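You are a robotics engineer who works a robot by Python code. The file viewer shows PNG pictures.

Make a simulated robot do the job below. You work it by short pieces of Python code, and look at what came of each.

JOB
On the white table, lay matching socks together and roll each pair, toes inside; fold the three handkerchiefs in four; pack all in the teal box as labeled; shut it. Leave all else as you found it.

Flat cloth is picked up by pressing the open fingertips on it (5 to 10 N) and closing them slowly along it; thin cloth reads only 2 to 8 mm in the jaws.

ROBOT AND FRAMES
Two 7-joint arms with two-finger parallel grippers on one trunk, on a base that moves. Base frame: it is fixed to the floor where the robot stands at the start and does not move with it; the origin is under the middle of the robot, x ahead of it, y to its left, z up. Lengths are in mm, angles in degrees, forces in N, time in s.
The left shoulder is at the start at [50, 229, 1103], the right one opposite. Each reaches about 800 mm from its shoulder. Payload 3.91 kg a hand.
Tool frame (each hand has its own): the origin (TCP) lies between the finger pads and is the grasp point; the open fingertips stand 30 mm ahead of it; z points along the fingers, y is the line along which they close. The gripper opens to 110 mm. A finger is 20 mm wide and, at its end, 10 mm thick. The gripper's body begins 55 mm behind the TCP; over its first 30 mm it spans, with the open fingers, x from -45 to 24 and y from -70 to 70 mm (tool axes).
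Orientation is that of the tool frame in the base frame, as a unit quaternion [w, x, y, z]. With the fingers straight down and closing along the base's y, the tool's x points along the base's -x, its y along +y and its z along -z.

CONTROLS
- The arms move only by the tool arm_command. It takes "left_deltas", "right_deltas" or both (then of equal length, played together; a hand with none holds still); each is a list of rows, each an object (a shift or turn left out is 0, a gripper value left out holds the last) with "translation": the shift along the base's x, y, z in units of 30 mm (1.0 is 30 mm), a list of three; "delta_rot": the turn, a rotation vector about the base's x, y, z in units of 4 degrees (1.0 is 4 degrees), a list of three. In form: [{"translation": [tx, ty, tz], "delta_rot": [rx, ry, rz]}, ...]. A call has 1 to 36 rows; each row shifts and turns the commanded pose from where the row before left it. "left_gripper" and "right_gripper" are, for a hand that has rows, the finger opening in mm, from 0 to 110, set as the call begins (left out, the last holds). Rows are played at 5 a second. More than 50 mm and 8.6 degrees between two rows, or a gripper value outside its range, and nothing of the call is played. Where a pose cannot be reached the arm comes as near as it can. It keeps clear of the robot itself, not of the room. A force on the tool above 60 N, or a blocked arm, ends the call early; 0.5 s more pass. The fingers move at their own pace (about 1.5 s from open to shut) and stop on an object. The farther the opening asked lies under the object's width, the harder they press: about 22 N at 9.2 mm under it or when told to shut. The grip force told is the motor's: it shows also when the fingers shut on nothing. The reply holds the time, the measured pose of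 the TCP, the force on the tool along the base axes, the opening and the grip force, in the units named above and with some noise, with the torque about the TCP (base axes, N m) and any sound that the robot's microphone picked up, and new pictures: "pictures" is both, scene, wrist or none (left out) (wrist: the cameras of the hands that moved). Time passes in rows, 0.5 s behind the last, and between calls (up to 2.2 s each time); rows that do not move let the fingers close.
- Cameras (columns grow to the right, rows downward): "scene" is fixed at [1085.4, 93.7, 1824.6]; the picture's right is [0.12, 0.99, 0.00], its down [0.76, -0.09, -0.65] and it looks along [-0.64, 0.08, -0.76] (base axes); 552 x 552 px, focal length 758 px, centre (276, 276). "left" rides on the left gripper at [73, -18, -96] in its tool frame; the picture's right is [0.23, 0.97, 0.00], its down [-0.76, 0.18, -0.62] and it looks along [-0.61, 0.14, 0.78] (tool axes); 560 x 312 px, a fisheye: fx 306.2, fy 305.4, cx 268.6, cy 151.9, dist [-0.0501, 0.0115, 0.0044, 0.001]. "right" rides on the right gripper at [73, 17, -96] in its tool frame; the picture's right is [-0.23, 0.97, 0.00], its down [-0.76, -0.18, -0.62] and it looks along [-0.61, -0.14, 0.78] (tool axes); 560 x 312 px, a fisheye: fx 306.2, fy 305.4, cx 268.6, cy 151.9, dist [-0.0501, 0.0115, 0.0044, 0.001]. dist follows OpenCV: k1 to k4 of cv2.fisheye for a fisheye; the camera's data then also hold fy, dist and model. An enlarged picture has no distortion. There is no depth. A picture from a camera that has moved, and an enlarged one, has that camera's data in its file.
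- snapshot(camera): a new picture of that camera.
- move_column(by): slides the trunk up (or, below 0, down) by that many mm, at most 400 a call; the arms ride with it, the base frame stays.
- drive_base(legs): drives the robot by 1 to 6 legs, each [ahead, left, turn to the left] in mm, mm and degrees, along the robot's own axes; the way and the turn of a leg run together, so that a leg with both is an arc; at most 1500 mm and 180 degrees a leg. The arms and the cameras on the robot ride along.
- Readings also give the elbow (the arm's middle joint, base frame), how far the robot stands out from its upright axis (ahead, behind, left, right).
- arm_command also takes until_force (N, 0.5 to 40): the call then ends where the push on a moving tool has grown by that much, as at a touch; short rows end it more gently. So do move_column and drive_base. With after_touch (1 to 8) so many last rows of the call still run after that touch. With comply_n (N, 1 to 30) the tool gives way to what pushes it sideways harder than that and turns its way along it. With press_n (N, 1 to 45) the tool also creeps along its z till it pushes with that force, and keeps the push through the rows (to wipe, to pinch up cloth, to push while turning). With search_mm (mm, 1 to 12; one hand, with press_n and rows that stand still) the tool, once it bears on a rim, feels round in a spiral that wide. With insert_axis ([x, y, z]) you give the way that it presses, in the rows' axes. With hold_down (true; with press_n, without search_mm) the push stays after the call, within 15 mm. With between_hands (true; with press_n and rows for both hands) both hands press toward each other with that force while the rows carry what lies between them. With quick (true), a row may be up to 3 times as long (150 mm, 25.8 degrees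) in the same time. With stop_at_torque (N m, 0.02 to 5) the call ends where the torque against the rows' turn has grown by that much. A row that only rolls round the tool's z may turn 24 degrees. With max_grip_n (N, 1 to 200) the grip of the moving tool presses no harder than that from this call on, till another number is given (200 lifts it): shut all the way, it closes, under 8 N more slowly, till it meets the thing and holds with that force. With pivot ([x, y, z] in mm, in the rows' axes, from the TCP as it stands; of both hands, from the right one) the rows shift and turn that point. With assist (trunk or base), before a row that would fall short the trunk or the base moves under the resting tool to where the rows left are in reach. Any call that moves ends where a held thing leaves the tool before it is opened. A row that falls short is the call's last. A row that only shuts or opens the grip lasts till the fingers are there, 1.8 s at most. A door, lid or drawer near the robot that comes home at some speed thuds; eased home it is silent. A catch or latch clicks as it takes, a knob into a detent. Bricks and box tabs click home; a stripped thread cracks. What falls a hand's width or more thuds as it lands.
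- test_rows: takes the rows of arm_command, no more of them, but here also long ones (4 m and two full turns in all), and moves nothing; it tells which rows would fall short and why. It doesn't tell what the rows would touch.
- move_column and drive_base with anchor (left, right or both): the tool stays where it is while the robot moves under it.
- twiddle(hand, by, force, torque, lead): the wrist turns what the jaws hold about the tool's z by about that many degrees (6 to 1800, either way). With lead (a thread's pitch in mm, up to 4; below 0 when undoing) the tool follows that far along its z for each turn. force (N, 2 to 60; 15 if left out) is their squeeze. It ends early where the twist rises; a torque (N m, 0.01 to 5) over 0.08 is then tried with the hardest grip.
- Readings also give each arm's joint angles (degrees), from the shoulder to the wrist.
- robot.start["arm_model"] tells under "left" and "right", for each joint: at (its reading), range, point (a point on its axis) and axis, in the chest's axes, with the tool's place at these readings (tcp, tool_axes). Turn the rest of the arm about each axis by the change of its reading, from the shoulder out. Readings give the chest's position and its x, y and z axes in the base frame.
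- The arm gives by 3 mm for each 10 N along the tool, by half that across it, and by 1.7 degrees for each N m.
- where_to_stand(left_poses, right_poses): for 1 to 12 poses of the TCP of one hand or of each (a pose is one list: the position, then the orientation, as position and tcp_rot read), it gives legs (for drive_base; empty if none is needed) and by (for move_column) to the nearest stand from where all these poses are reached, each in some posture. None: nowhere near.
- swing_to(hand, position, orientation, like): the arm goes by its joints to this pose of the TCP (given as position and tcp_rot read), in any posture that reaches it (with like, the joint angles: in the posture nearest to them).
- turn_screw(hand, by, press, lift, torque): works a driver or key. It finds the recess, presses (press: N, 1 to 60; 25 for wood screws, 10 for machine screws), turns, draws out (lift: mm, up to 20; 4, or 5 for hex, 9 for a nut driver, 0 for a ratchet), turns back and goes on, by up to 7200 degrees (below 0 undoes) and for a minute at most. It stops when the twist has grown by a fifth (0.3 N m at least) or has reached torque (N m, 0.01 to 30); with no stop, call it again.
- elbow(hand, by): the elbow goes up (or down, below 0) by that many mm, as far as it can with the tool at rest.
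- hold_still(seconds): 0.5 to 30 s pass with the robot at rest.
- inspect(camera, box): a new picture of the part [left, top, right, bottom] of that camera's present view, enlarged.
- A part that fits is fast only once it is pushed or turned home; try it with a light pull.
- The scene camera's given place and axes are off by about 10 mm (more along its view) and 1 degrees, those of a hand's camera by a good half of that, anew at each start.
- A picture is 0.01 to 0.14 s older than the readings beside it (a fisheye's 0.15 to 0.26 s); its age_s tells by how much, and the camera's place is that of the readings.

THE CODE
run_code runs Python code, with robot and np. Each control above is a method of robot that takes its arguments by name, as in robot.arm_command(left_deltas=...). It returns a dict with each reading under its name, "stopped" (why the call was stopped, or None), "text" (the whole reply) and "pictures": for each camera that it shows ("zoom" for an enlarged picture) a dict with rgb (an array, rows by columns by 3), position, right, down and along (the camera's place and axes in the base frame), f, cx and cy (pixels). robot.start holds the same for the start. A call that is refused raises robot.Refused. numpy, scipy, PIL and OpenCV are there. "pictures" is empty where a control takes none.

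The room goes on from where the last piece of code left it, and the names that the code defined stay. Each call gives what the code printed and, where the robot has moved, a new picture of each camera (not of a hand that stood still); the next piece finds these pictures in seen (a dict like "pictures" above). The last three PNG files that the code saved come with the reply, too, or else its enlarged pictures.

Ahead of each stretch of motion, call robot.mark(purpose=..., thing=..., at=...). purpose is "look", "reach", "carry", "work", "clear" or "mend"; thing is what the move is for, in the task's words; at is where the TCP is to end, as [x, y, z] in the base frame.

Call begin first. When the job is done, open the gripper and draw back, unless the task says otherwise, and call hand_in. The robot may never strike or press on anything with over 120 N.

Request:
begin()

```text
The code runs in /workdir/runs/start0.
time_s: 0.0
left_position: [439.3, 377.1, 1179.2]
left_tcp_rot: [0.003, -0.002, 1.0, -0.003]
left_ft_force: [0.0, 0.0, 0.0]
left_wrist_torque: [0.0, 0.0, 0.0]
left_width: 110.0
left_grasp_force: 0.1
left_joint angles: [-24.3, 132.8, 38.4, 79.7, 127.6, -101.2, 17.2]
left_elbow: [155.1, 447.9, 1297.1]
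right_position: [349.0, -29.6, 1116.2]
right_tcp_rot: [-0.001, -0.002, 1.0, 0.003]
right_ft_force: [0.0, 0.0, 0.0]
right_wrist_torque: [0.0, 0.0, 0.0]
right_width: 110.0
right_grasp_force: 0.0
right_joint angles: [122.4, 21.5, -88.0, 102.6, -57.2, 96.1, -96.7]
right_elbow: [299.1, -324.2, 1261.9]
trunk travel left (down, up): [-323.0, 180.0]
robot x, y, heading: [-3.6, -0.9, -0.0]
stands out: [490.0, 300.0, 520.0, 380.0]
chest position: [-0.0, -0.1, 1102.9]
chest axes: [[1.0, 0.0, 0.0], [0.0, 1.0, 0.0], [0.0, 0.0, 1.0]]
at 0 s; pictures: scene, right, left
```

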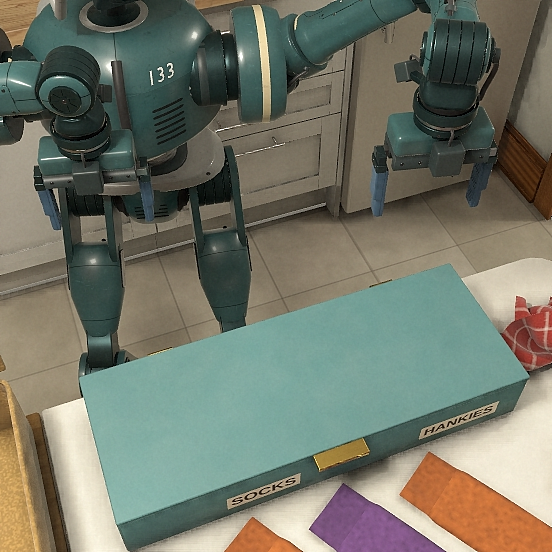

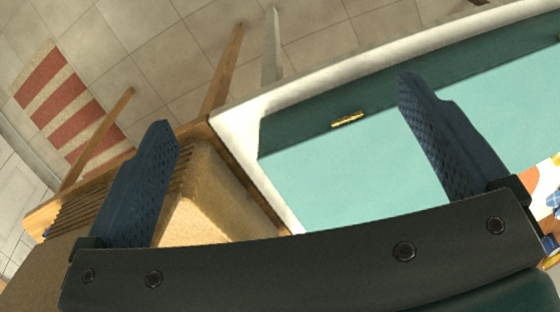

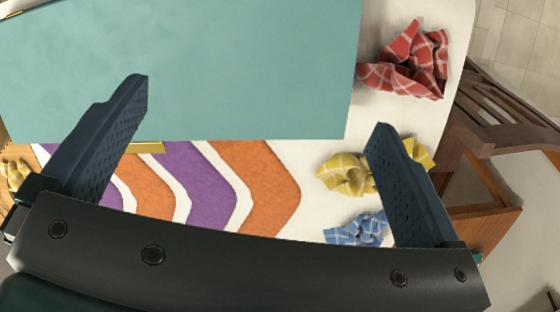

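```python
import numpy as np, cv2, json
from PIL import Image
s=robot.start
for k,v in s.items():
    if k not in('pictures','text'): print(k,v)
for k,p in s['pictures'].items():
    print(k,{a:b for a,b in p.items() if a!='rgb'},p['rgb'].shape)
    Image.fromarray(p['rgb']).resize((p['rgb'].shape[1]*2,p['rgb'].shape[0]*2),Image.LANCZOS).save(f'{k}0.png')
print([m for m in dir(robot) if not m.startswith('_')])
```

```text
stopped None
time_s 0.0
left_position [439.3, 377.1, 1179.2]
left_tcp_rot [0.003, -0.002, 1.0, -0.003]
left_ft_force [0.0, 0.0, 0.0]
left_wrist_torque [0.0, 0.0, 0.0]
left_width 110.0
left_grasp_force 0.1
left_joint angles [-24.3, 132.8, 38.4, 79.7, 127.6, -101.2, 17.2]
left_elbow [155.1, 447.9, 1297.1]
right_position [349.0, -29.6, 1116.2]
right_tcp_rot [-0.001, -0.002, 1.0, 0.003]
right_ft_force [0.0, 0.0, 0.0]
right_wrist_torque [0.0, 0.0, 0.0]
right_width 110.0
right_grasp_force 0.0
right_joint angles [122.4, 21.5, -88.0, 102.6, -57.2, 96.1, -96.7]
right_elbow [299.1, -324.2, 1261.9]
trunk travel left (down, up) [-323.0, 180.0]
robot x, y, heading [-3.6, -0.9, -0.0]
stands out [490.0, 300.0, 520.0, 380.0]
chest position [-0.0, -0.1, 1102.9]
chest axes [[1.0, 0.0, 0.0], [0.0, 1.0, 0.0], [0.0, 0.0, 1.0]]
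arm_model {'left': {'at': [-24.29, 132.85, 38.41, 79.68, 127.56, -101.23, 17.15], 'range': [[-66.0, 170.0], [-23.0, 147.0], [-147.0, 147.0], [2.0, 144.0], [-164.0, 164.0], [-115.0, 115.0], [-172.0, 172.0]], 'point': [[50.0, 164.6, 0.0], [50.0, 229.0, 0.0], [76.0, 297.2, 57.6], [154.8, 447.8, 194.0], [247.0, 436.5, 225.3], [438.2, 378.5, 266.6], [438.5, 378.1, 211.6]], 'axis': [[0.0, -1.0, 0.0], [0.9115, 0.0, -0.4114], [-0.2798, -0.7332, -0.6198], [0.33, 0.5329, -0.7792], [-0.9371, 0.2844, -0.2024], [-0.2913, -0.9566, 0.0047], [-0.0061, 0.0068, 1.0]], 'slides': [False, False, False, False, False, False, False], 'tcp': [439.3, 377.2, 76.6], 'tool_axes': [[-1.0, -0.0038, -0.006], [-0.0038, 1.0, -0.0068], [0.0061, -0.0068, -1.0]]}, 'right': {'at': [122.42, 21.49, -87.98, 102.61, -57.2, 96.09, -96.66], 'range': [[-66.0, 170.0], [-23.0, 147.0], [-147.0, 147.0], [2.0, 144.0], [-164.0, 164.0], [-115.0, 115.0], [-172.0, 172.0]], 'point': [[50.0, -164.6, 0.0], [50.0, -229.0, 0.0], [123.1, -263.1, 46.4], [299.3, -323.9, 159.2], [326.6, -232.2, 180.6], [349.4, -30.8, 203.4], [349.3, -30.5, 148.4]], 'axis': [[0.0, -1.0, 0.0], [0.5361, 0.0, -0.8442], [0.7855, -0.3663, 0.4988], [-0.5466, -0.0328, 0.8367], [0.1116, 0.9875, 0.1116], [-0.9937, 0.112, 0.0027], [-0.002, 0.0058, -1.0]], 'slides': [False, False, False, False, False, False, False], 'tcp': [349.0, -29.7, 13.4], 'tool_axes': [[-1.0, -0.004, 0.002], [-0.004, 1.0, 0.0058], [-0.002, 0.0058, -1.0]]}}
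scene {'position': array([1085.4,   93.7, 1824.6]), 'right': array([0.1228, 0.9924, 0.    ]), 'down': array([ 0.7562, -0.0936, -0.6476]), 'along': array([-0.6427,  0.0796, -0.762 ]), 'f': 758.3, 'cx': 276.0, 'cy': 276.0, 'age_s': 0.017} (552, 552, 3)
right {'position': array([ 277.1,  -13.9, 1212.3]), 'right': array([0.2248, 0.9743, 0.0071]), 'down': array([ 0.7629, -0.1805,  0.6208]), 'along': array([ 0.6062, -0.1341, -0.7839]), 'f': 306.2, 'cx': 268.6, 'cy': 151.9, 'fy': 305.4, 'dist': array([-0.0501,  0.0115,  0.0044,  0.001 ]), 'model': 'fisheye', 'age_s': 0.198} (312, 560, 3)
left {'position': array([ 366.5,  360.2, 1274.5]), 'right': array([-0.2295,  0.9732, -0.0065]), 'down': array([0.7569, 0.1827, 0.6274]), 'along': array([ 0.6118,  0.139 , -0.7786]), 'f': 306.2, 'cx': 268.6, 'cy': 151.9, 'fy': 305.4, 'dist': array([-0.0501,  0.0115,  0.0044,  0.001 ]), 'model': 'fisheye', 'age_s': 0.17} (312, 560, 3)
['Refused', 'start']
at 0 s; pictures: scene0.png, right0.png, left0.png
```

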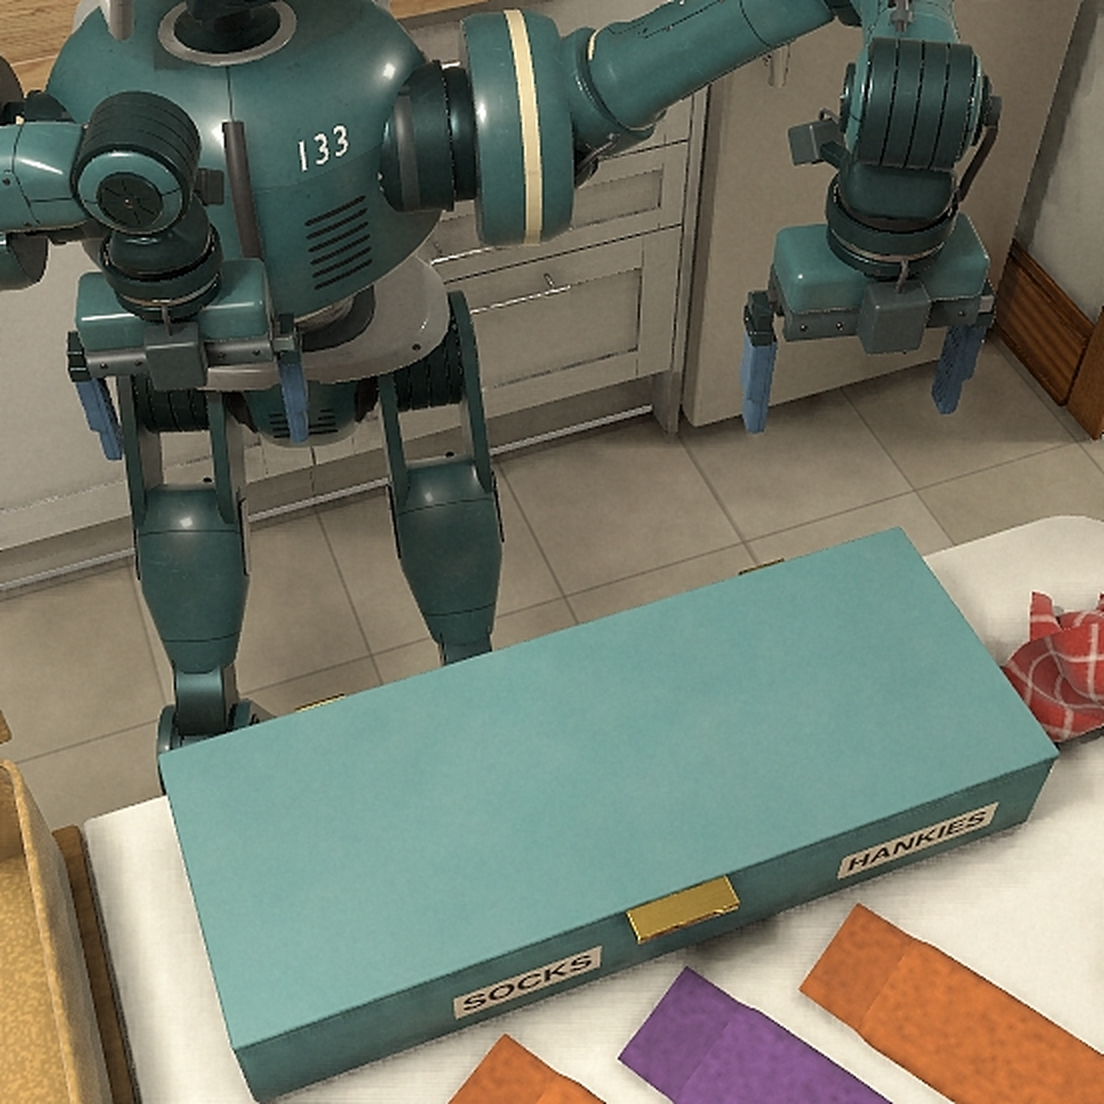

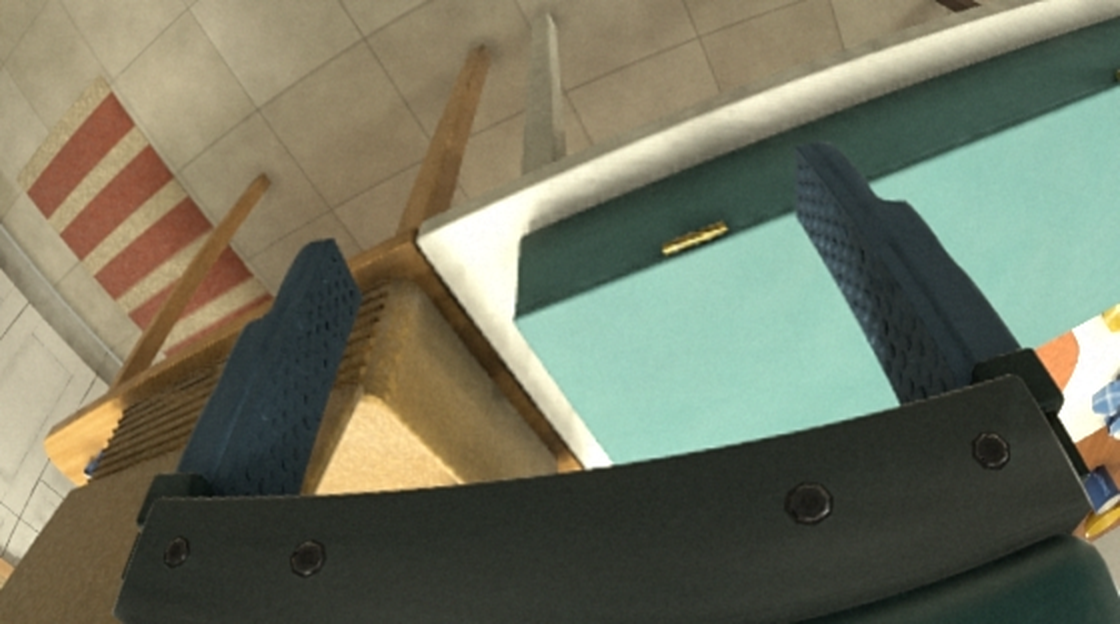

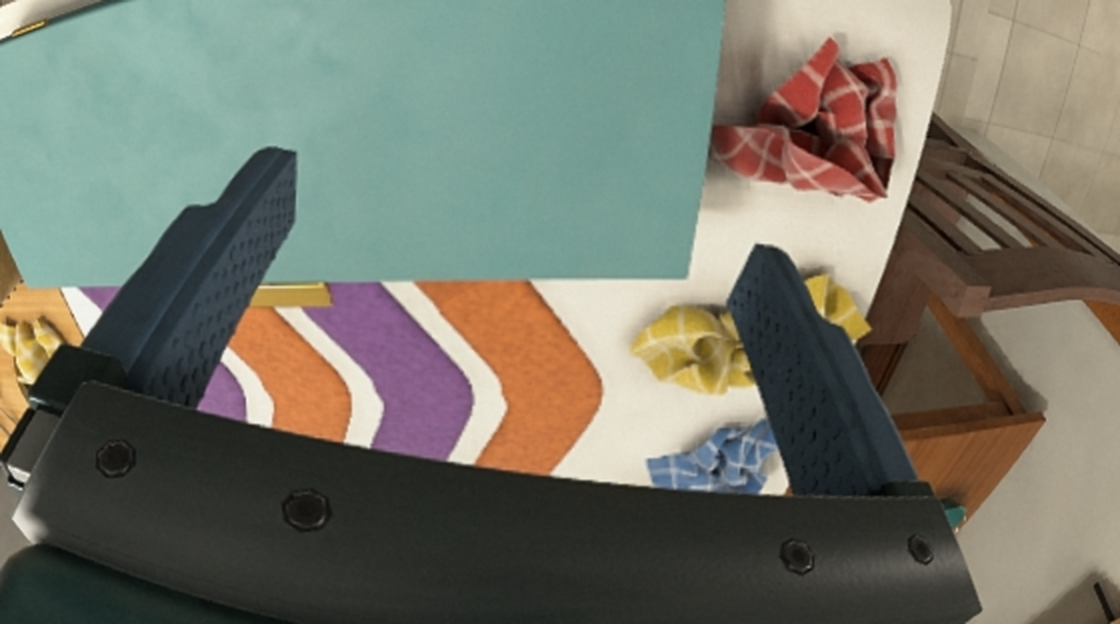

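```python
from scipy.spatial.transform import Rotation as Rot
def ray(p,u,v):
    if p.get('model')=='fisheye':
        K=np.array([[p['f'],0,p['cx']],[0,p['fy'],p['cy']],[0,0,1.]])
        xd=(u-p['cx'])/p['f']; yd=(v-p['cy'])/p['fy']
        rd=np.hypot(xd,yd); th=rd; k=p['dist']
        for _ in range(30):
            f=th*(1+k[0]*th**2+k[1]*th**4+k[2]*th**6+k[3]*th**8)-rd
            df=1+3*k[0]*th**2+5*k[1]*th**4+7*k[2]*th**6+9*k[3]*th**8
            th-=f/df
        s=np.sin(th)/max(rd,1e-9)
        c=np.array([xd*s,yd*s,np.cos(th)])
    else:
        c=np.array([(u-p['cx'])/p['f'],(v-p['cy'])/p.get('fy',p['f']),1.])
    d=c[0]*np.array(p['right'])+c[1]*np.array(p['down'])+c[2]*np.array(p['along'])
    return np.array(p['position'],float),d/np.linalg.norm(d)
def onz(p,u,v,z):
    o,d=ray(p,u,v); return o+d*(z-o[2])/d[2]
def proj(p,P):
    P=np.asarray(P,float); Q=P-np.array(p['position'])
    x=Q@np.array(p['right']); y=Q@np.array(p['down']); z=Q@np.array(p['along'])
    if p.get('model')=='fisheye':
        r=np.hypot(x,y); th=np.arctan2(r,z); k=p['dist']
        td=th*(1+k[0]*th**2+k[1]*th**4+k[2]*th**6+k[3]*th**8)
        s=td/np.maximum(r,1e-9)
        return np.stack([p['cx']+p['f']*x*s,p['cy']+p['fy']*y*s],-1)
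    z=np.where(z>1,z,1e-6)
    return np.stack([p['cx']+p['f']*x/z,p['cy']+p.get('fy',p['f'])*y/z],-1)
def tri(*obs):
    A=np.zeros((3,3));b=np.zeros(3);R=[]
    for p,u,v in obs:
        o,d=ray(p,u,v); M=np.eye(3)-np.outer(d,d); A+=M;b+=M@o;R.append((o,M))
    X=np.linalg.solve(A,b)
    return X.round(1),[round(float(np.linalg.norm(M@(X-o))),1) for o,M in R]
def ortho(p,z,xr,yr,s=1.0,grid=50,name=None):
    # top view: up = +x, left = +y
    xs=np.arange(xr[1],xr[0],-1/s); ys=np.arange(yr[1],yr[0],-1/s)
    X,Y=np.meshgrid(xs,ys,indexing='ij')
    uv=proj(p,np.stack([X,Y,np.full_like(X,z)],-1)).astype(np.float32)
    im=cv2.remap(p['rgb'],uv[...,0],uv[...,1],cv2.INTER_CUBIC)
    im=np.ascontiguousarray(im)
    if grid:
        ov=im.copy()
        for x in range(int(np.ceil(xr[0]/grid))*grid,int(xr[1]),grid):
            r=int((xr[1]-x)*s); cv2.line(ov,(0,r),(im.shape[1],r),(0,255,255),1)
        for y in range(int(np.ceil(yr[0]/grid))*grid,int(yr[1]),grid):
            c=int((yr[1]-y)*s); cv2.line(ov,(c,0),(c,im.shape[0]),(0,255,255),1)
        im=cv2.addWeighted(ov,0.35,im,0.65,0)
        for x in range(int(np.ceil(xr[0]/grid))*grid,int(xr[1]),grid):
            r=int((xr[1]-x)*s); cv2.putText(im,str(x),(2,r-2),0,0.4,(255,0,0),1)
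        for y in range(int(np.ceil(yr[0]/grid))*grid,int(yr[1]),grid):
            c=int((yr[1]-y)*s); cv2.putText(im,str(y),(c+2,12),0,0.4,(255,0,0),1)
    if name: Image.fromarray(im).save(name)
    return im
S0,L0,R0=s['pictures']['scene'],s['pictures']['left'],s['pictures']['right']
print('lid near right',tri((S0,80,376.5),(R0,257.5,159.5)))
print('lid far left',tri((S0,529,376),(L0,344,138.5)))
print('tab',tri((S0,369.5,452),(L0,165,152)))
print('table near right',tri((S0,41,411),(R0,208.5,117.5)))
print('hinge',tri((S0,160,351),(R0,347.5,119)))
print('hinge2',tri((S0,381,283),(L0,15,14)))
print('red corner',tri((S0,516,296),(L0,416.5,19)))
```

```text
lid near right (array([492.8, -88.2, 946.6]), [13.8, 13.8])
lid far left (array([570.3, 505.1, 956.3]), [2.9, 2.9])
tab (array([653.9, 270.5, 951.1]), [4.4, 4.4])
table near right (array([ 480.8, -162.4,  846.8]), [16.0, 16.0])
hinge (array([459.9,  19.1, 947.6]), [12.2, 12.2])
hinge2 (array([ 451.4,  262.1, 1117.8]), [63.3, 63.3])
red corner (array([394.2, 559.5, 904.1]), [3.2, 3.2])
at 0 s; pictures: none, as the robot has not moved
```

```python
ortho(S0,865,(250,950),(-350,750),1.0,name='a.png')
ortho(L0,865,(250,1150),(-350,750),1.0,name='b.png')
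ortho(R0,865,(250,1150),(-700,400),1.0,name='c.png');
```

```text
at 0 s; pictures: a.png, b.png, c.png
```

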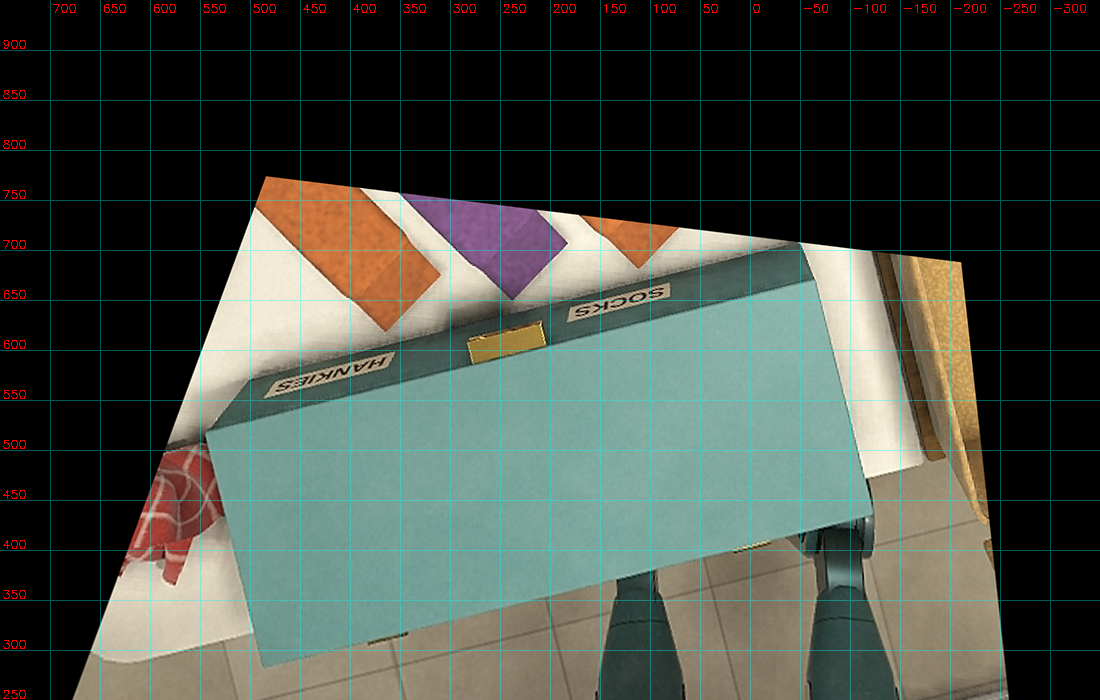

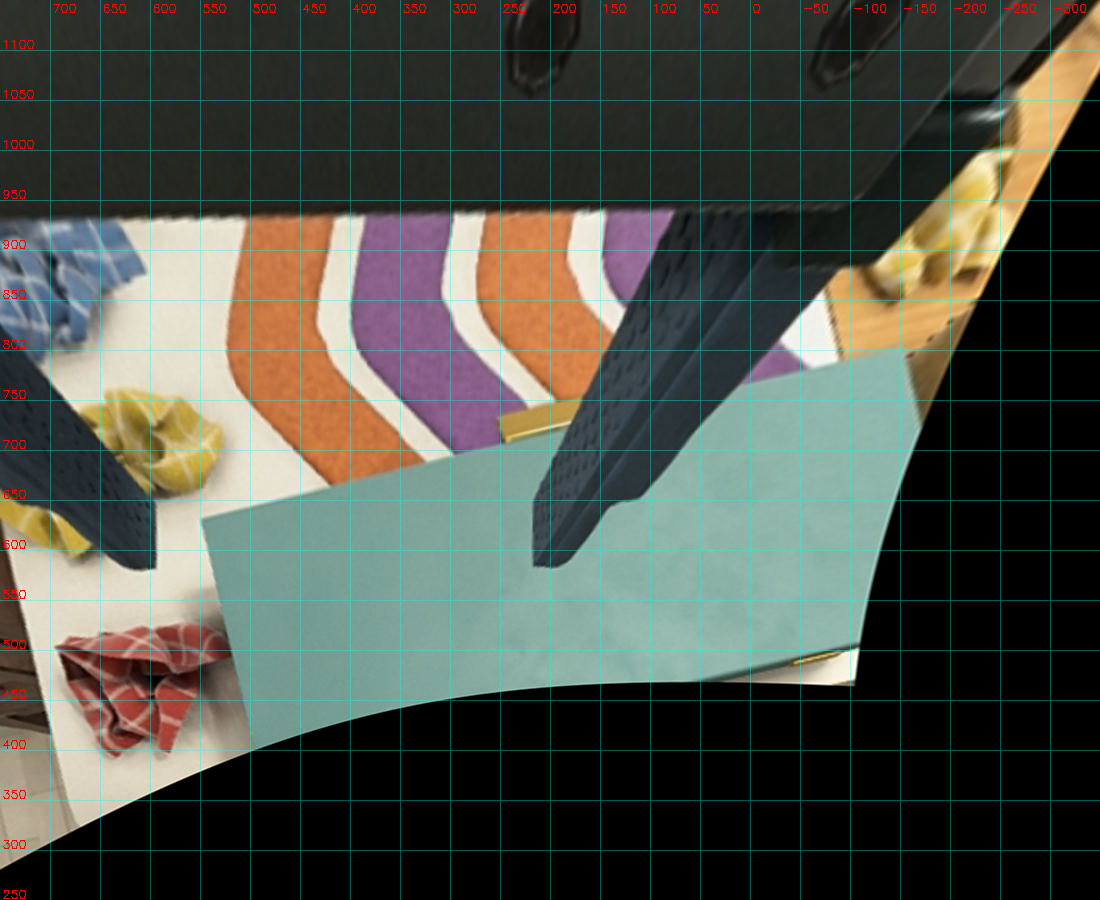

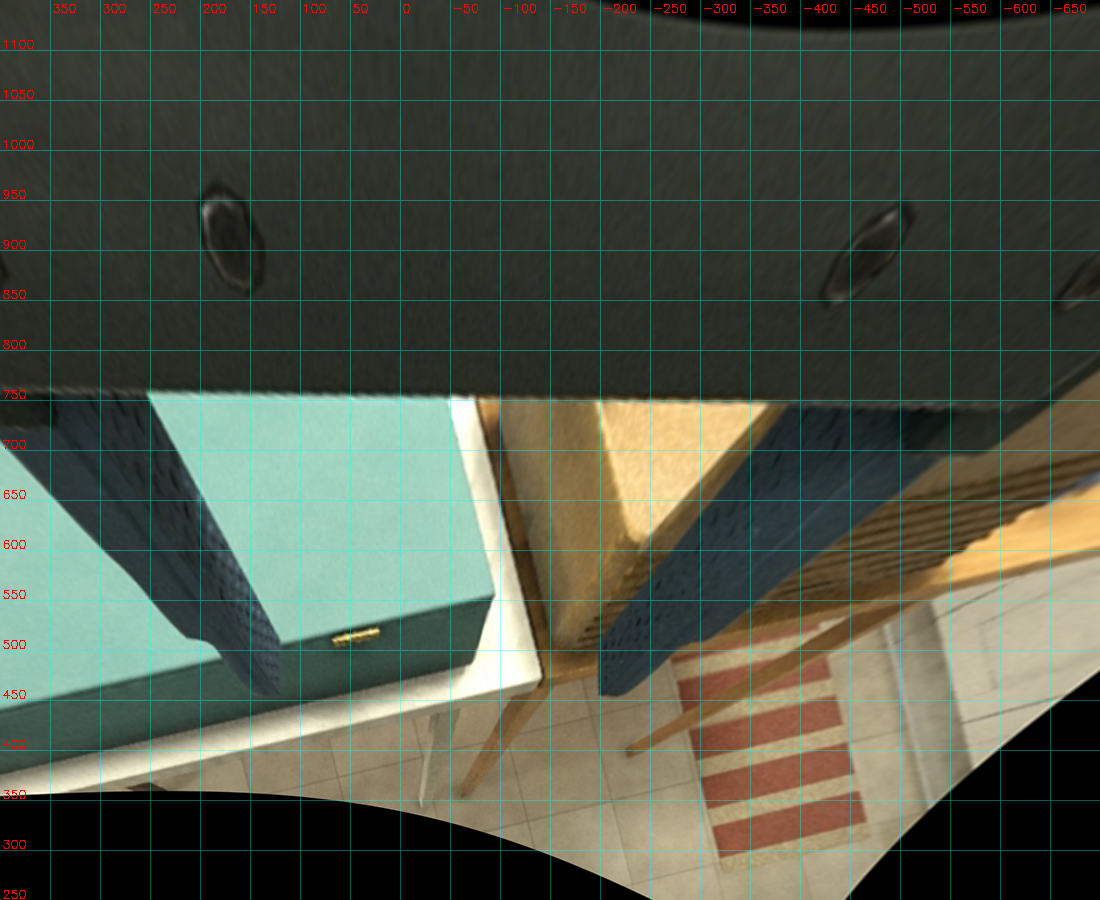

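```python
ortho(S0,0,(-1500,1500),(-2000,2000),0.27,grid=250,name='a.png')
ortho(L0,0,(-500,2500),(-1500,2500),0.27,grid=250,name='b.png')
ortho(R0,0,(-500,2500),(-2500,1500),0.27,grid=250,name='c.png');
```

```text
at 0 s; pictures: a.png, b.png, c.png
```

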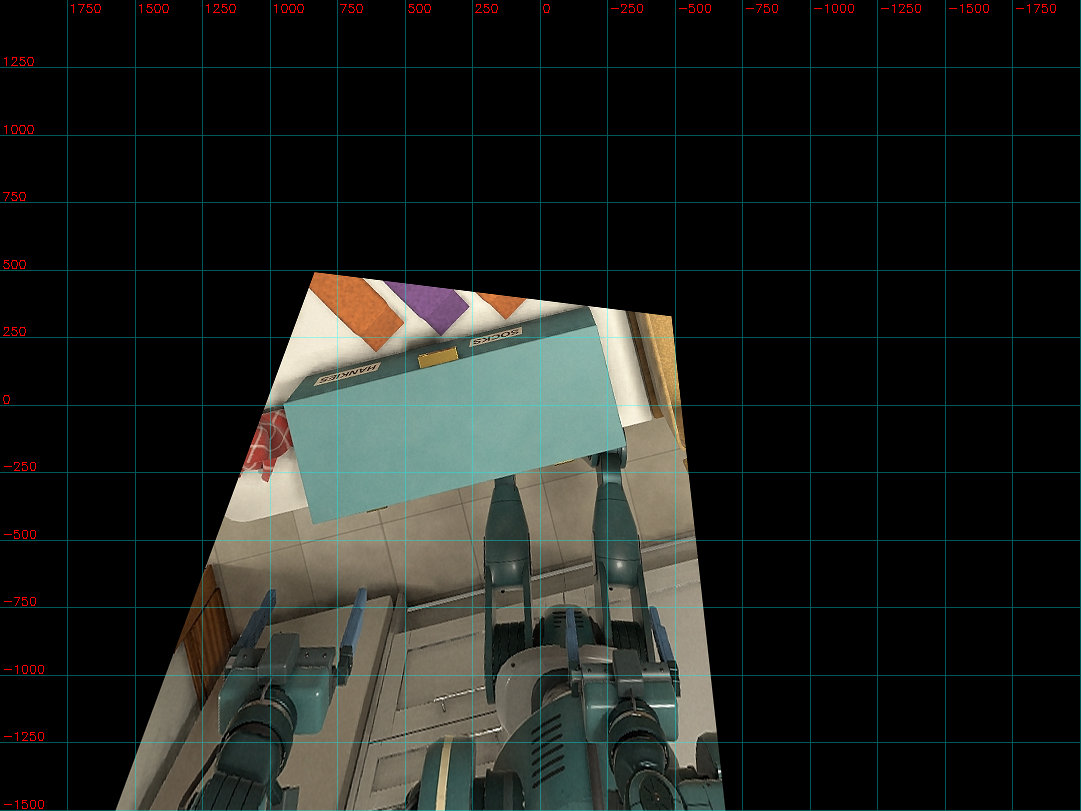

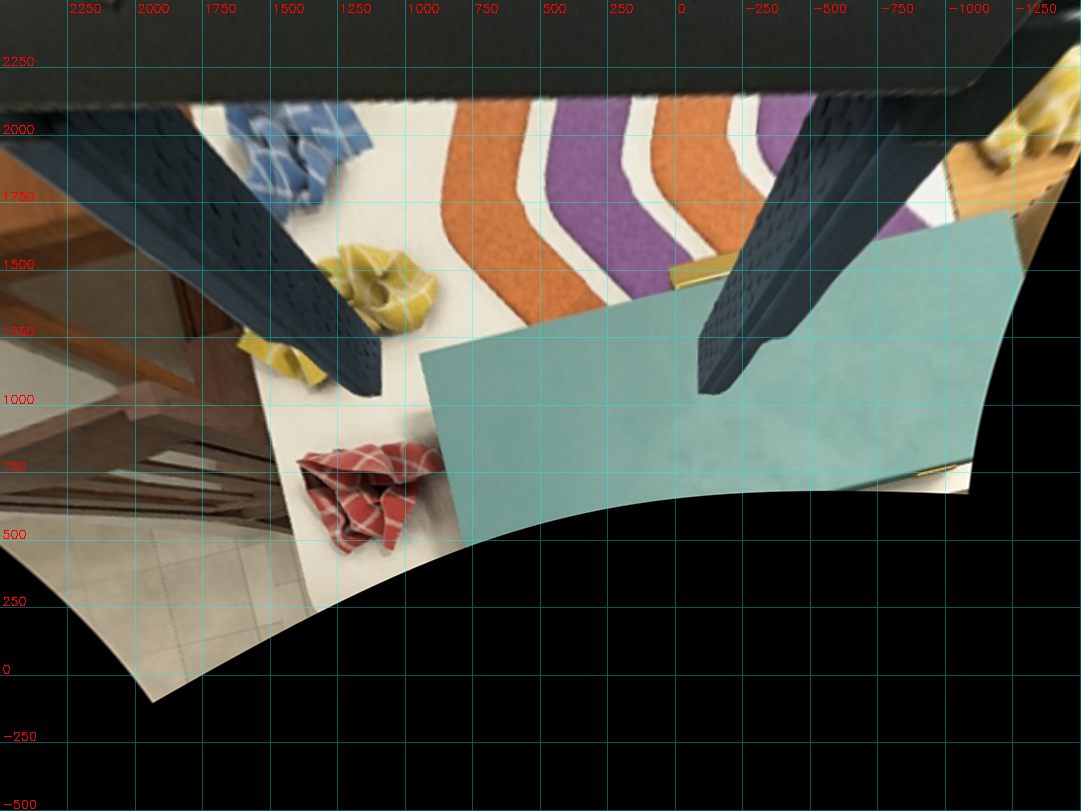

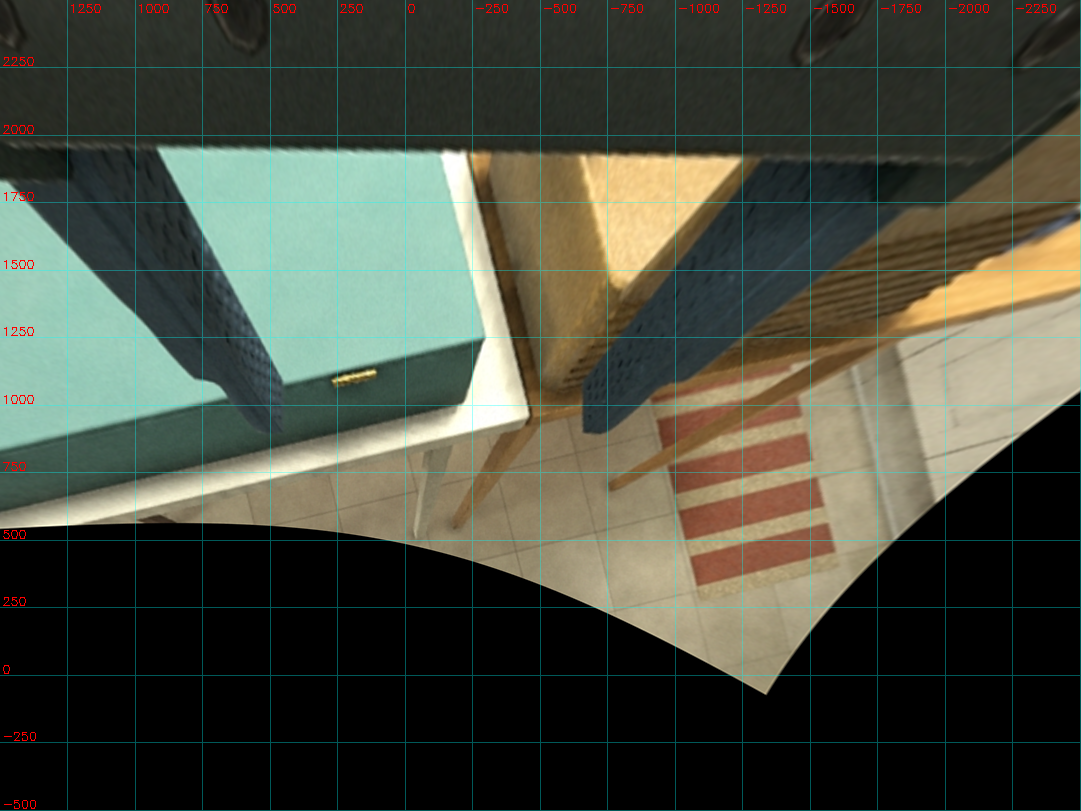

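```python
RD=np.diag([-1.,1,-1])
def ori(yaw=0,tilt=0,roll=0):
    return Rot.from_euler('ZYX',[yaw,-tilt,roll],degrees=True)*Rot.from_matrix(RD)
def q2r(q): return Rot.from_quat([q[1],q[2],q[3],q[0]])
def r2q(r):
    q=r.as_quat(); return [float(q[3]),float(q[0]),float(q[1]),float(q[2])]
ST=dict(robot.start)
def upd(r):
    for k,v in r.items():
        if k not in ('pictures','text'): ST[k]=v
    return r
def pose(h): return np.array(ST[h+'_position'],float), q2r(ST[h+'_tcp_rot'])
def brief(r=None,hs=('left','right')):
    for h in hs:
        p,R=pose(h); e=(R*Rot.from_matrix(RD).inv()).as_euler('ZYX',degrees=True)
        print(h,p,'ytr',np.round([e[0],-e[1],e[2]],1),'F',ST[h+'_ft_force'],'w',ST[h+'_width'],'g',ST[h+'_grasp_force'],'elb',ST[h+'_elbow'],'j',ST[h+'_joint angles'])
    print('t',ST['time_s'],'base',ST['robot x, y, heading'],'chest',ST['chest position'],'out',ST['stands out'],'stopped',ST.get('stopped'))
def path_poses(p0,R0_,wps,step=40,astep=7,n=None,ease=True):
    P=[np.array(p0,float)];Rs=[R0_]
    for p,R in wps:
        P.append(np.array(p,float) if p is not None else P[-1]); Rs.append(R if R is not None else Rs[-1])
    c=[max(np.linalg.norm(P[i+1]-P[i])/step,np.degrees((Rs[i+1]*Rs[i].inv()).magnitude())/astep,1e-6) for i in range(len(wps))]
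    cum=np.r_[0,np.cumsum(c)]
    need=max(1,int(np.ceil(cum[-1]*(1.15 if ease else 1)+(0.7 if ease else 0))))
    if n is None: n=need
    t=np.arange(1,n+1)/n
    if ease and n>2:
        w=np.ones(n); w[0]=w[-1]=0.55
        if n>6: w[1]=w[-2]=0.88
        t=np.cumsum(w)/w.sum()
    out=[]
    for u in t*cum[-1]:
        i=min(np.searchsorted(cum,u-1e-9)-1,len(c)-1); i=max(i,0)
        f=(u-cum[i])/c[i]
        out.append((P[i]+f*(P[i+1]-P[i]),Rot.from_rotvec(f*(Rs[i+1]*Rs[i].inv()).as_rotvec())*Rs[i]))
    return out
def to_rows(p0,R0_,poses):
    rows=[]
    for p,R in poses:
        rows.append({'translation':[float(v) for v in (p-p0)/30],'delta_rot':[float(v) for v in np.degrees((R*R0_.inv()).as_rotvec())/4]})
        p0,R0_=p,R
    return rows
def plan(L=None,R=None,step=40,astep=7,n=None,ease=True):
    d={h:w for h,w in(('left',L),('right',R)) if w is not None}
    if n is None: n=max(len(path_poses(*pose(h),w,step,astep,None,ease)) for h,w in d.items())
    return {h+'_deltas':to_rows(*pose(h),path_poses(*pose(h),w,step,astep,n,ease)) for h,w in d.items()}
def test(L=None,R=None,**k):
    a=plan(L,R,**k); n=len(next(iter(a.values())))
    if n>36: k['n']=36; a=plan(L,R,**k)
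    r=robot.test_rows(**a); print(n,'rows:',r['text']); return r
def go(L=None,R=None,step=40,astep=7,n=None,ease=True,lg=None,rg=None,tail=0,show=True,**kw):
    a=plan(L,R,step,astep,n,ease)
    for k in a: a[k]+= [{'translation':[0,0,0]}]*tail
    N=len(next(iter(a.values())))
    for i in range(0,N,36):
        b={k:v[i:i+36] for k,v in a.items()}
        if lg is not None: b['left_gripper']=lg
        if rg is not None: b['right_gripper']=rg
        r=upd(robot.arm_command(**b,**kw))
        if r['stopped']: break
    if show: brief(hs=[h for h,w in(('left',L),('right',R)) if w is not None])
    return r
def save(p,name,k=2,flip=False):
    im=p['rgb'][::-1,::-1] if flip else p['rgb']
    Image.fromarray(np.ascontiguousarray(im)).resize((int(im.shape[1]*k),int(im.shape[0]*k)),Image.LANCZOS).save(name)
LL=[([400,280,1400],ori(12,20))]; RR=[([340,-200,1400],ori(-25,28))]
r=test(LL,RR); print({k:v for k,v in r.items() if k!='text'})
```

```text
11 rows: left hand would fall short: row 10, 11 (row 10: joint 2, 6 at its end (1 is at the shoulder); short by 16.0 mm and 1.0 degrees; another posture of the arm reaches the last pose; with assist the robot looks for a place from which the rows are in reach)
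{'stopped': None, 'left hand would fall short': 'row 10, 11 (row 10: joint 2, 6 at its end (1 is at the shoulder); short by 16.0 mm and 1.0 degrees; another posture of the arm reaches the last pose; with assist the robot looks for a place from which the rows are in reach)', 'pictures': {}}
at 0 s; pictures: scene
```

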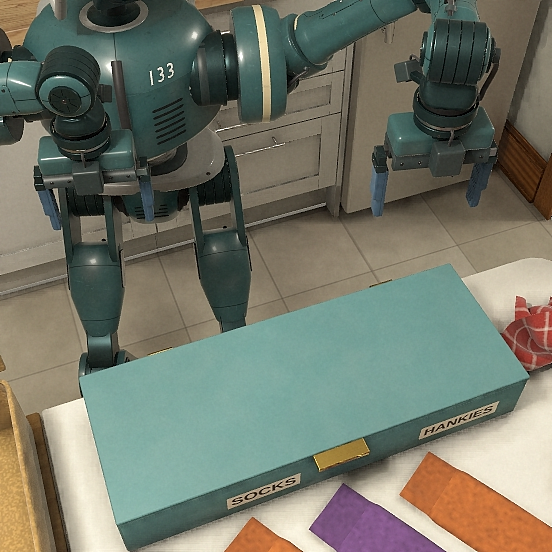

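```python
AM=robot.start['arm_model']
def fk(h,q,full=False):
    m=AM[h]; R=np.eye(3); t=np.zeros(3); pts=[];axs=[]
    for i in range(7):
        a=np.array(m['axis'][i]); a=a/np.linalg.norm(a); p=np.array(m['point'][i])
        pts.append(R@p+t); axs.append(R@a)
        Ri=Rot.from_rotvec(a*np.radians(q[i]-m['at'][i])).as_matrix()
        t=t+R@(p-Ri@p); R=R@Ri
    P=R@np.array(m['tcp'])+t; T=R@np.array(m['tool_axes']).T
    return (P,T,np.array(pts),np.array(axs)) if full else (P,T)
for h in('left','right'):
    P,T,pts,axs=fk(h,[0]*7,True); print(h,P.round(),T.round(2),pts.round(),axs.round(2),sep='\n')
LL=[([450,350,1210],ori(15,28))]; RR=[([380,-180,1210],ori(-25,32))]
r=test(LL,RR)
```

```text
left
[  50.  229. -800.]
[[-1. -0.  0.]
 [-0.  1.  0.]
 [ 0.  0. -1.]]
[[  50.  165.    0.]
 [  50.  229.    0.]
 [  50.  229.  -93.]
 [  70.  229. -310.]
 [  50.  229. -406.]
 [  50.  229. -610.]
 [  50.  229. -665.]]
[[ 0. -1.  0.]
 [ 1.  0. -0.]
 [-0.  0.  1.]
 [ 0. -1. -0.]
 [-0. -0.  1.]
 [ 0. -1. -0.]
 [-0. -0.  1.]]
right
[  50. -229. -800.]
[[-1.  0.  0.]
 [ 0.  1.  0.]
 [ 0.  0. -1.]]
[[  50. -165.    0.]
 [  50. -229.    0.]
 [  50. -229.  -93.]
 [  70. -229. -310.]
 [  50. -229. -406.]
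 [  50. -229. -610.]
 [  50. -229. -665.]]
[[ 0. -1.  0.]
 [-1.  0.  0.]
 [-0.  0. -1.]
 [ 0. -1. -0.]
 [ 0.  0. -1.]
 [-0. -1. -0.]
 [ 0.  0. -1.]]
8 rows: every row is in reach
at 0 s; pictures: scene
```

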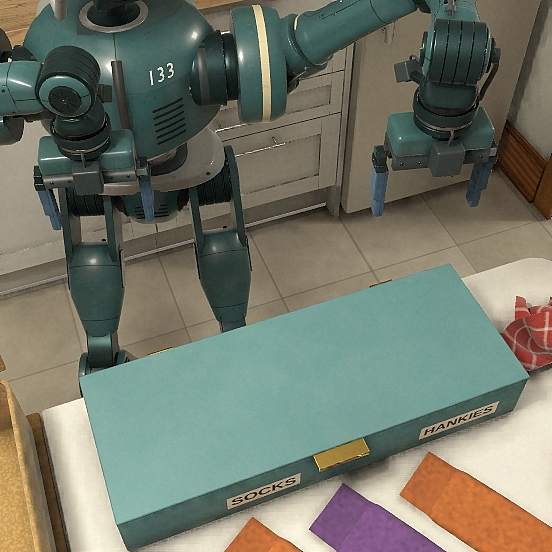

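```python
robot.mark(purpose='look',thing='white table and the way round it',at=[450,350,1380])
r=upd(robot.move_column(by=170)); print(r['text'])
LL=[([450,350,1380],ori(15,28))]; RR=[([380,-180,1380],ori(-25,32))]
r=go(LL,RR,tail=2,pictures='both')
PICS={}
PICS['look1']=r['pictures']
save(r['pictures']['left'],'a.png',2,True);save(r['pictures']['right'],'b.png',2,True)
```

```text
time_s: 2.6
left_position: [439.4, 377.3, 1348.3]
left_tcp_rot: [0.003, -0.002, 1.0, -0.003]
left_ft_force: [-0.1, 0.0, 0.0]
left_wrist_torque: [0.0, -0.01, 0.01]
left_width: 110.0
left_grasp_force: 0.1
left_joint angles: [-24.2, 132.9, 38.1, 79.8, 127.7, -101.0, 17.1]
left_elbow: [155.0, 448.0, 1466.9]
right_position: [349.4, -29.9, 1284.8]
right_tcp_rot: [-0.002, -0.002, 1.0, 0.003]
right_ft_force: [0.3, -0.2, 0.1]
right_wrist_torque: [0.02, 0.04, -0.01]
right_width: 110.0
right_grasp_force: 0.1
right_joint angles: [122.4, 21.5, -88.2, 102.7, -57.2, 95.9, -96.7]
right_elbow: [299.1, -324.1, 1432.0]
trunk travel left (down, up): [-493.0, 10.0]
robot x, y, heading: [-3.6, -0.9, -0.0]
stands out: [490.0, 300.0, 520.0, 380.0]
chest position: [0.3, -0.2, 1272.9]
chest axes: [[1.0, 0.0, -0.0001], [0.0, 1.0, 0.0], [0.0001, 0.0, 1.0]]
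left [ 449.8  349.8 1380.9] ytr [14.8 27.9 -0.1] F [-0.6, 0.5, -0.7] w 110.0 g 0.1 elb [103.9, 460.0, 1473.9] j [-10.7, 129.8, 36.5, 98.3, 113.5, -81.6, 44.2]
right [ 379.  -180.4 1380.8] ytr [-24.9  32.3   0.1] F [0.1, 0.0, 0.0] w 110.0 g 0.1 elb [190.1, -415.0, 1479.2] j [146.5, 40.5, -99.4, 113.2, -72.6, 102.0, -88.0]
t 5.0 base [-3.6, -0.9, -0.0] chest [-0.0, -0.2, 1273.4] out [490.0, 300.0, 530.0, 480.0] stopped None
at 5 s; pictures: scene, right, left, a.png, b.png
```

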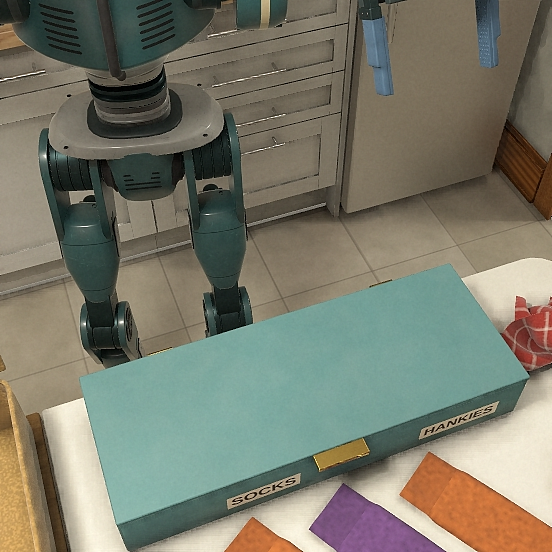

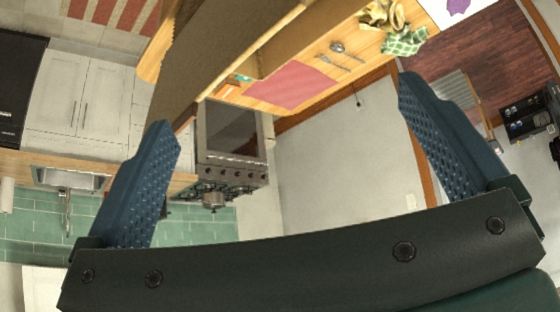

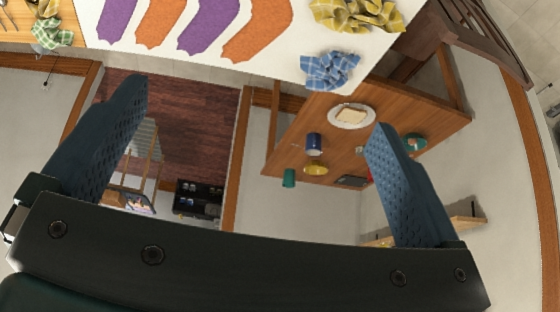

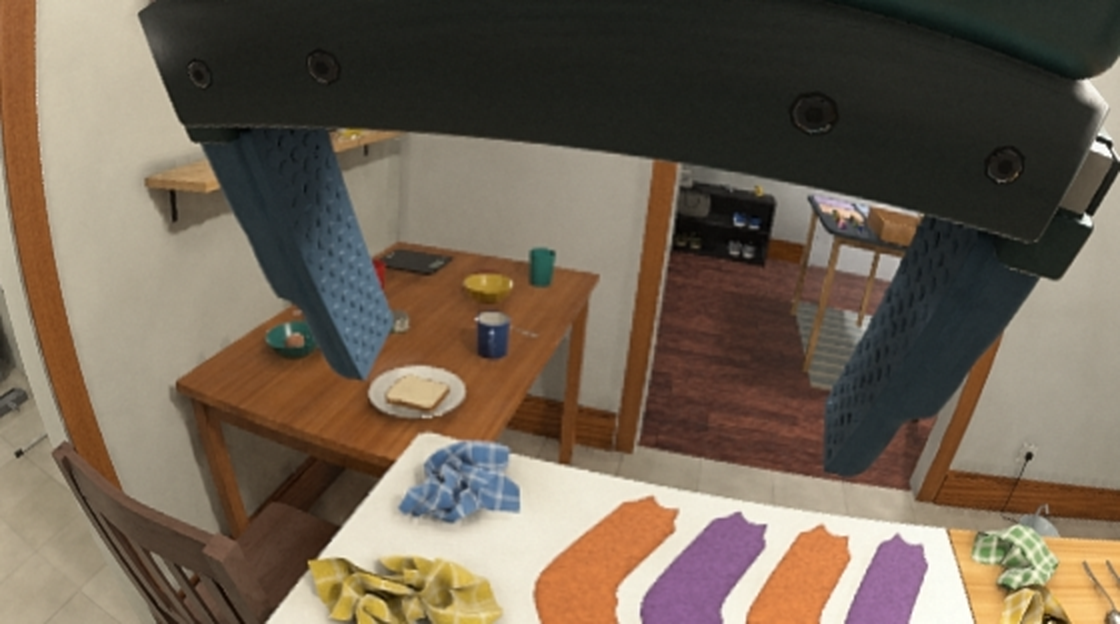

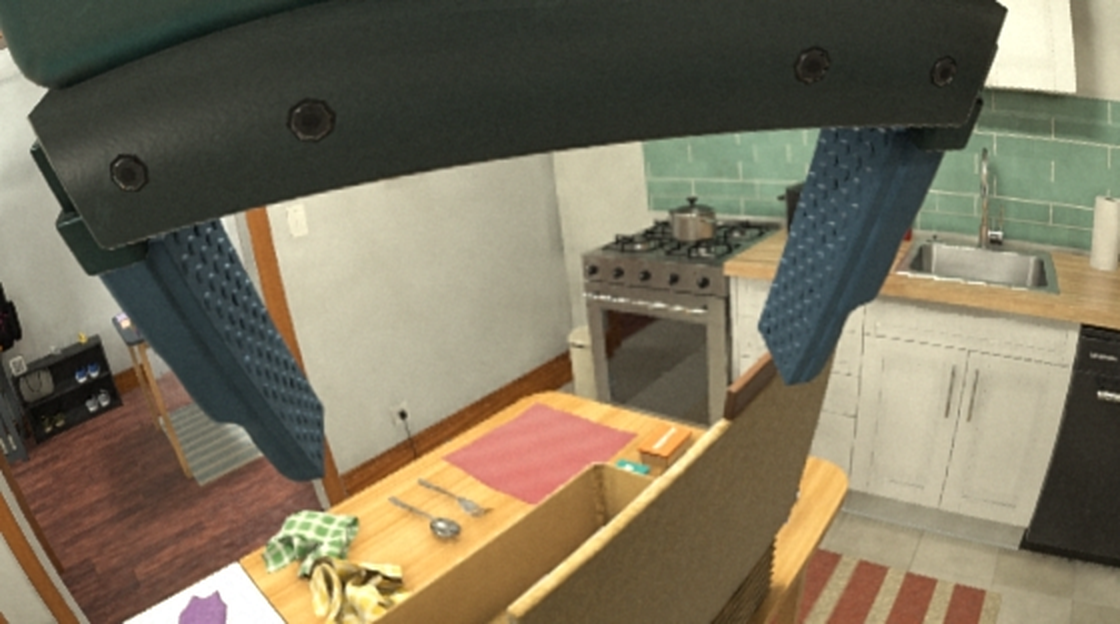

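```python
L1,R1=PICS['look1']['left'],PICS['look1']['right']
ortho(L1,860,(550,1300),(-400,1000),0.8,name='a.png')
a=ortho(L1,0,(0,3500),(-2500,2500),0.22,grid=250)
b=ortho(R1,0,(0,3500),(-3000,2000),0.22,grid=250)
Image.fromarray(np.vstack([a,b])).save('b.png')
ortho(R1,860,(300,1500),(-1200,300),0.7,grid=100,name='c.png');
```

```text
at 5 s; pictures: a.png, b.png, c.png
```

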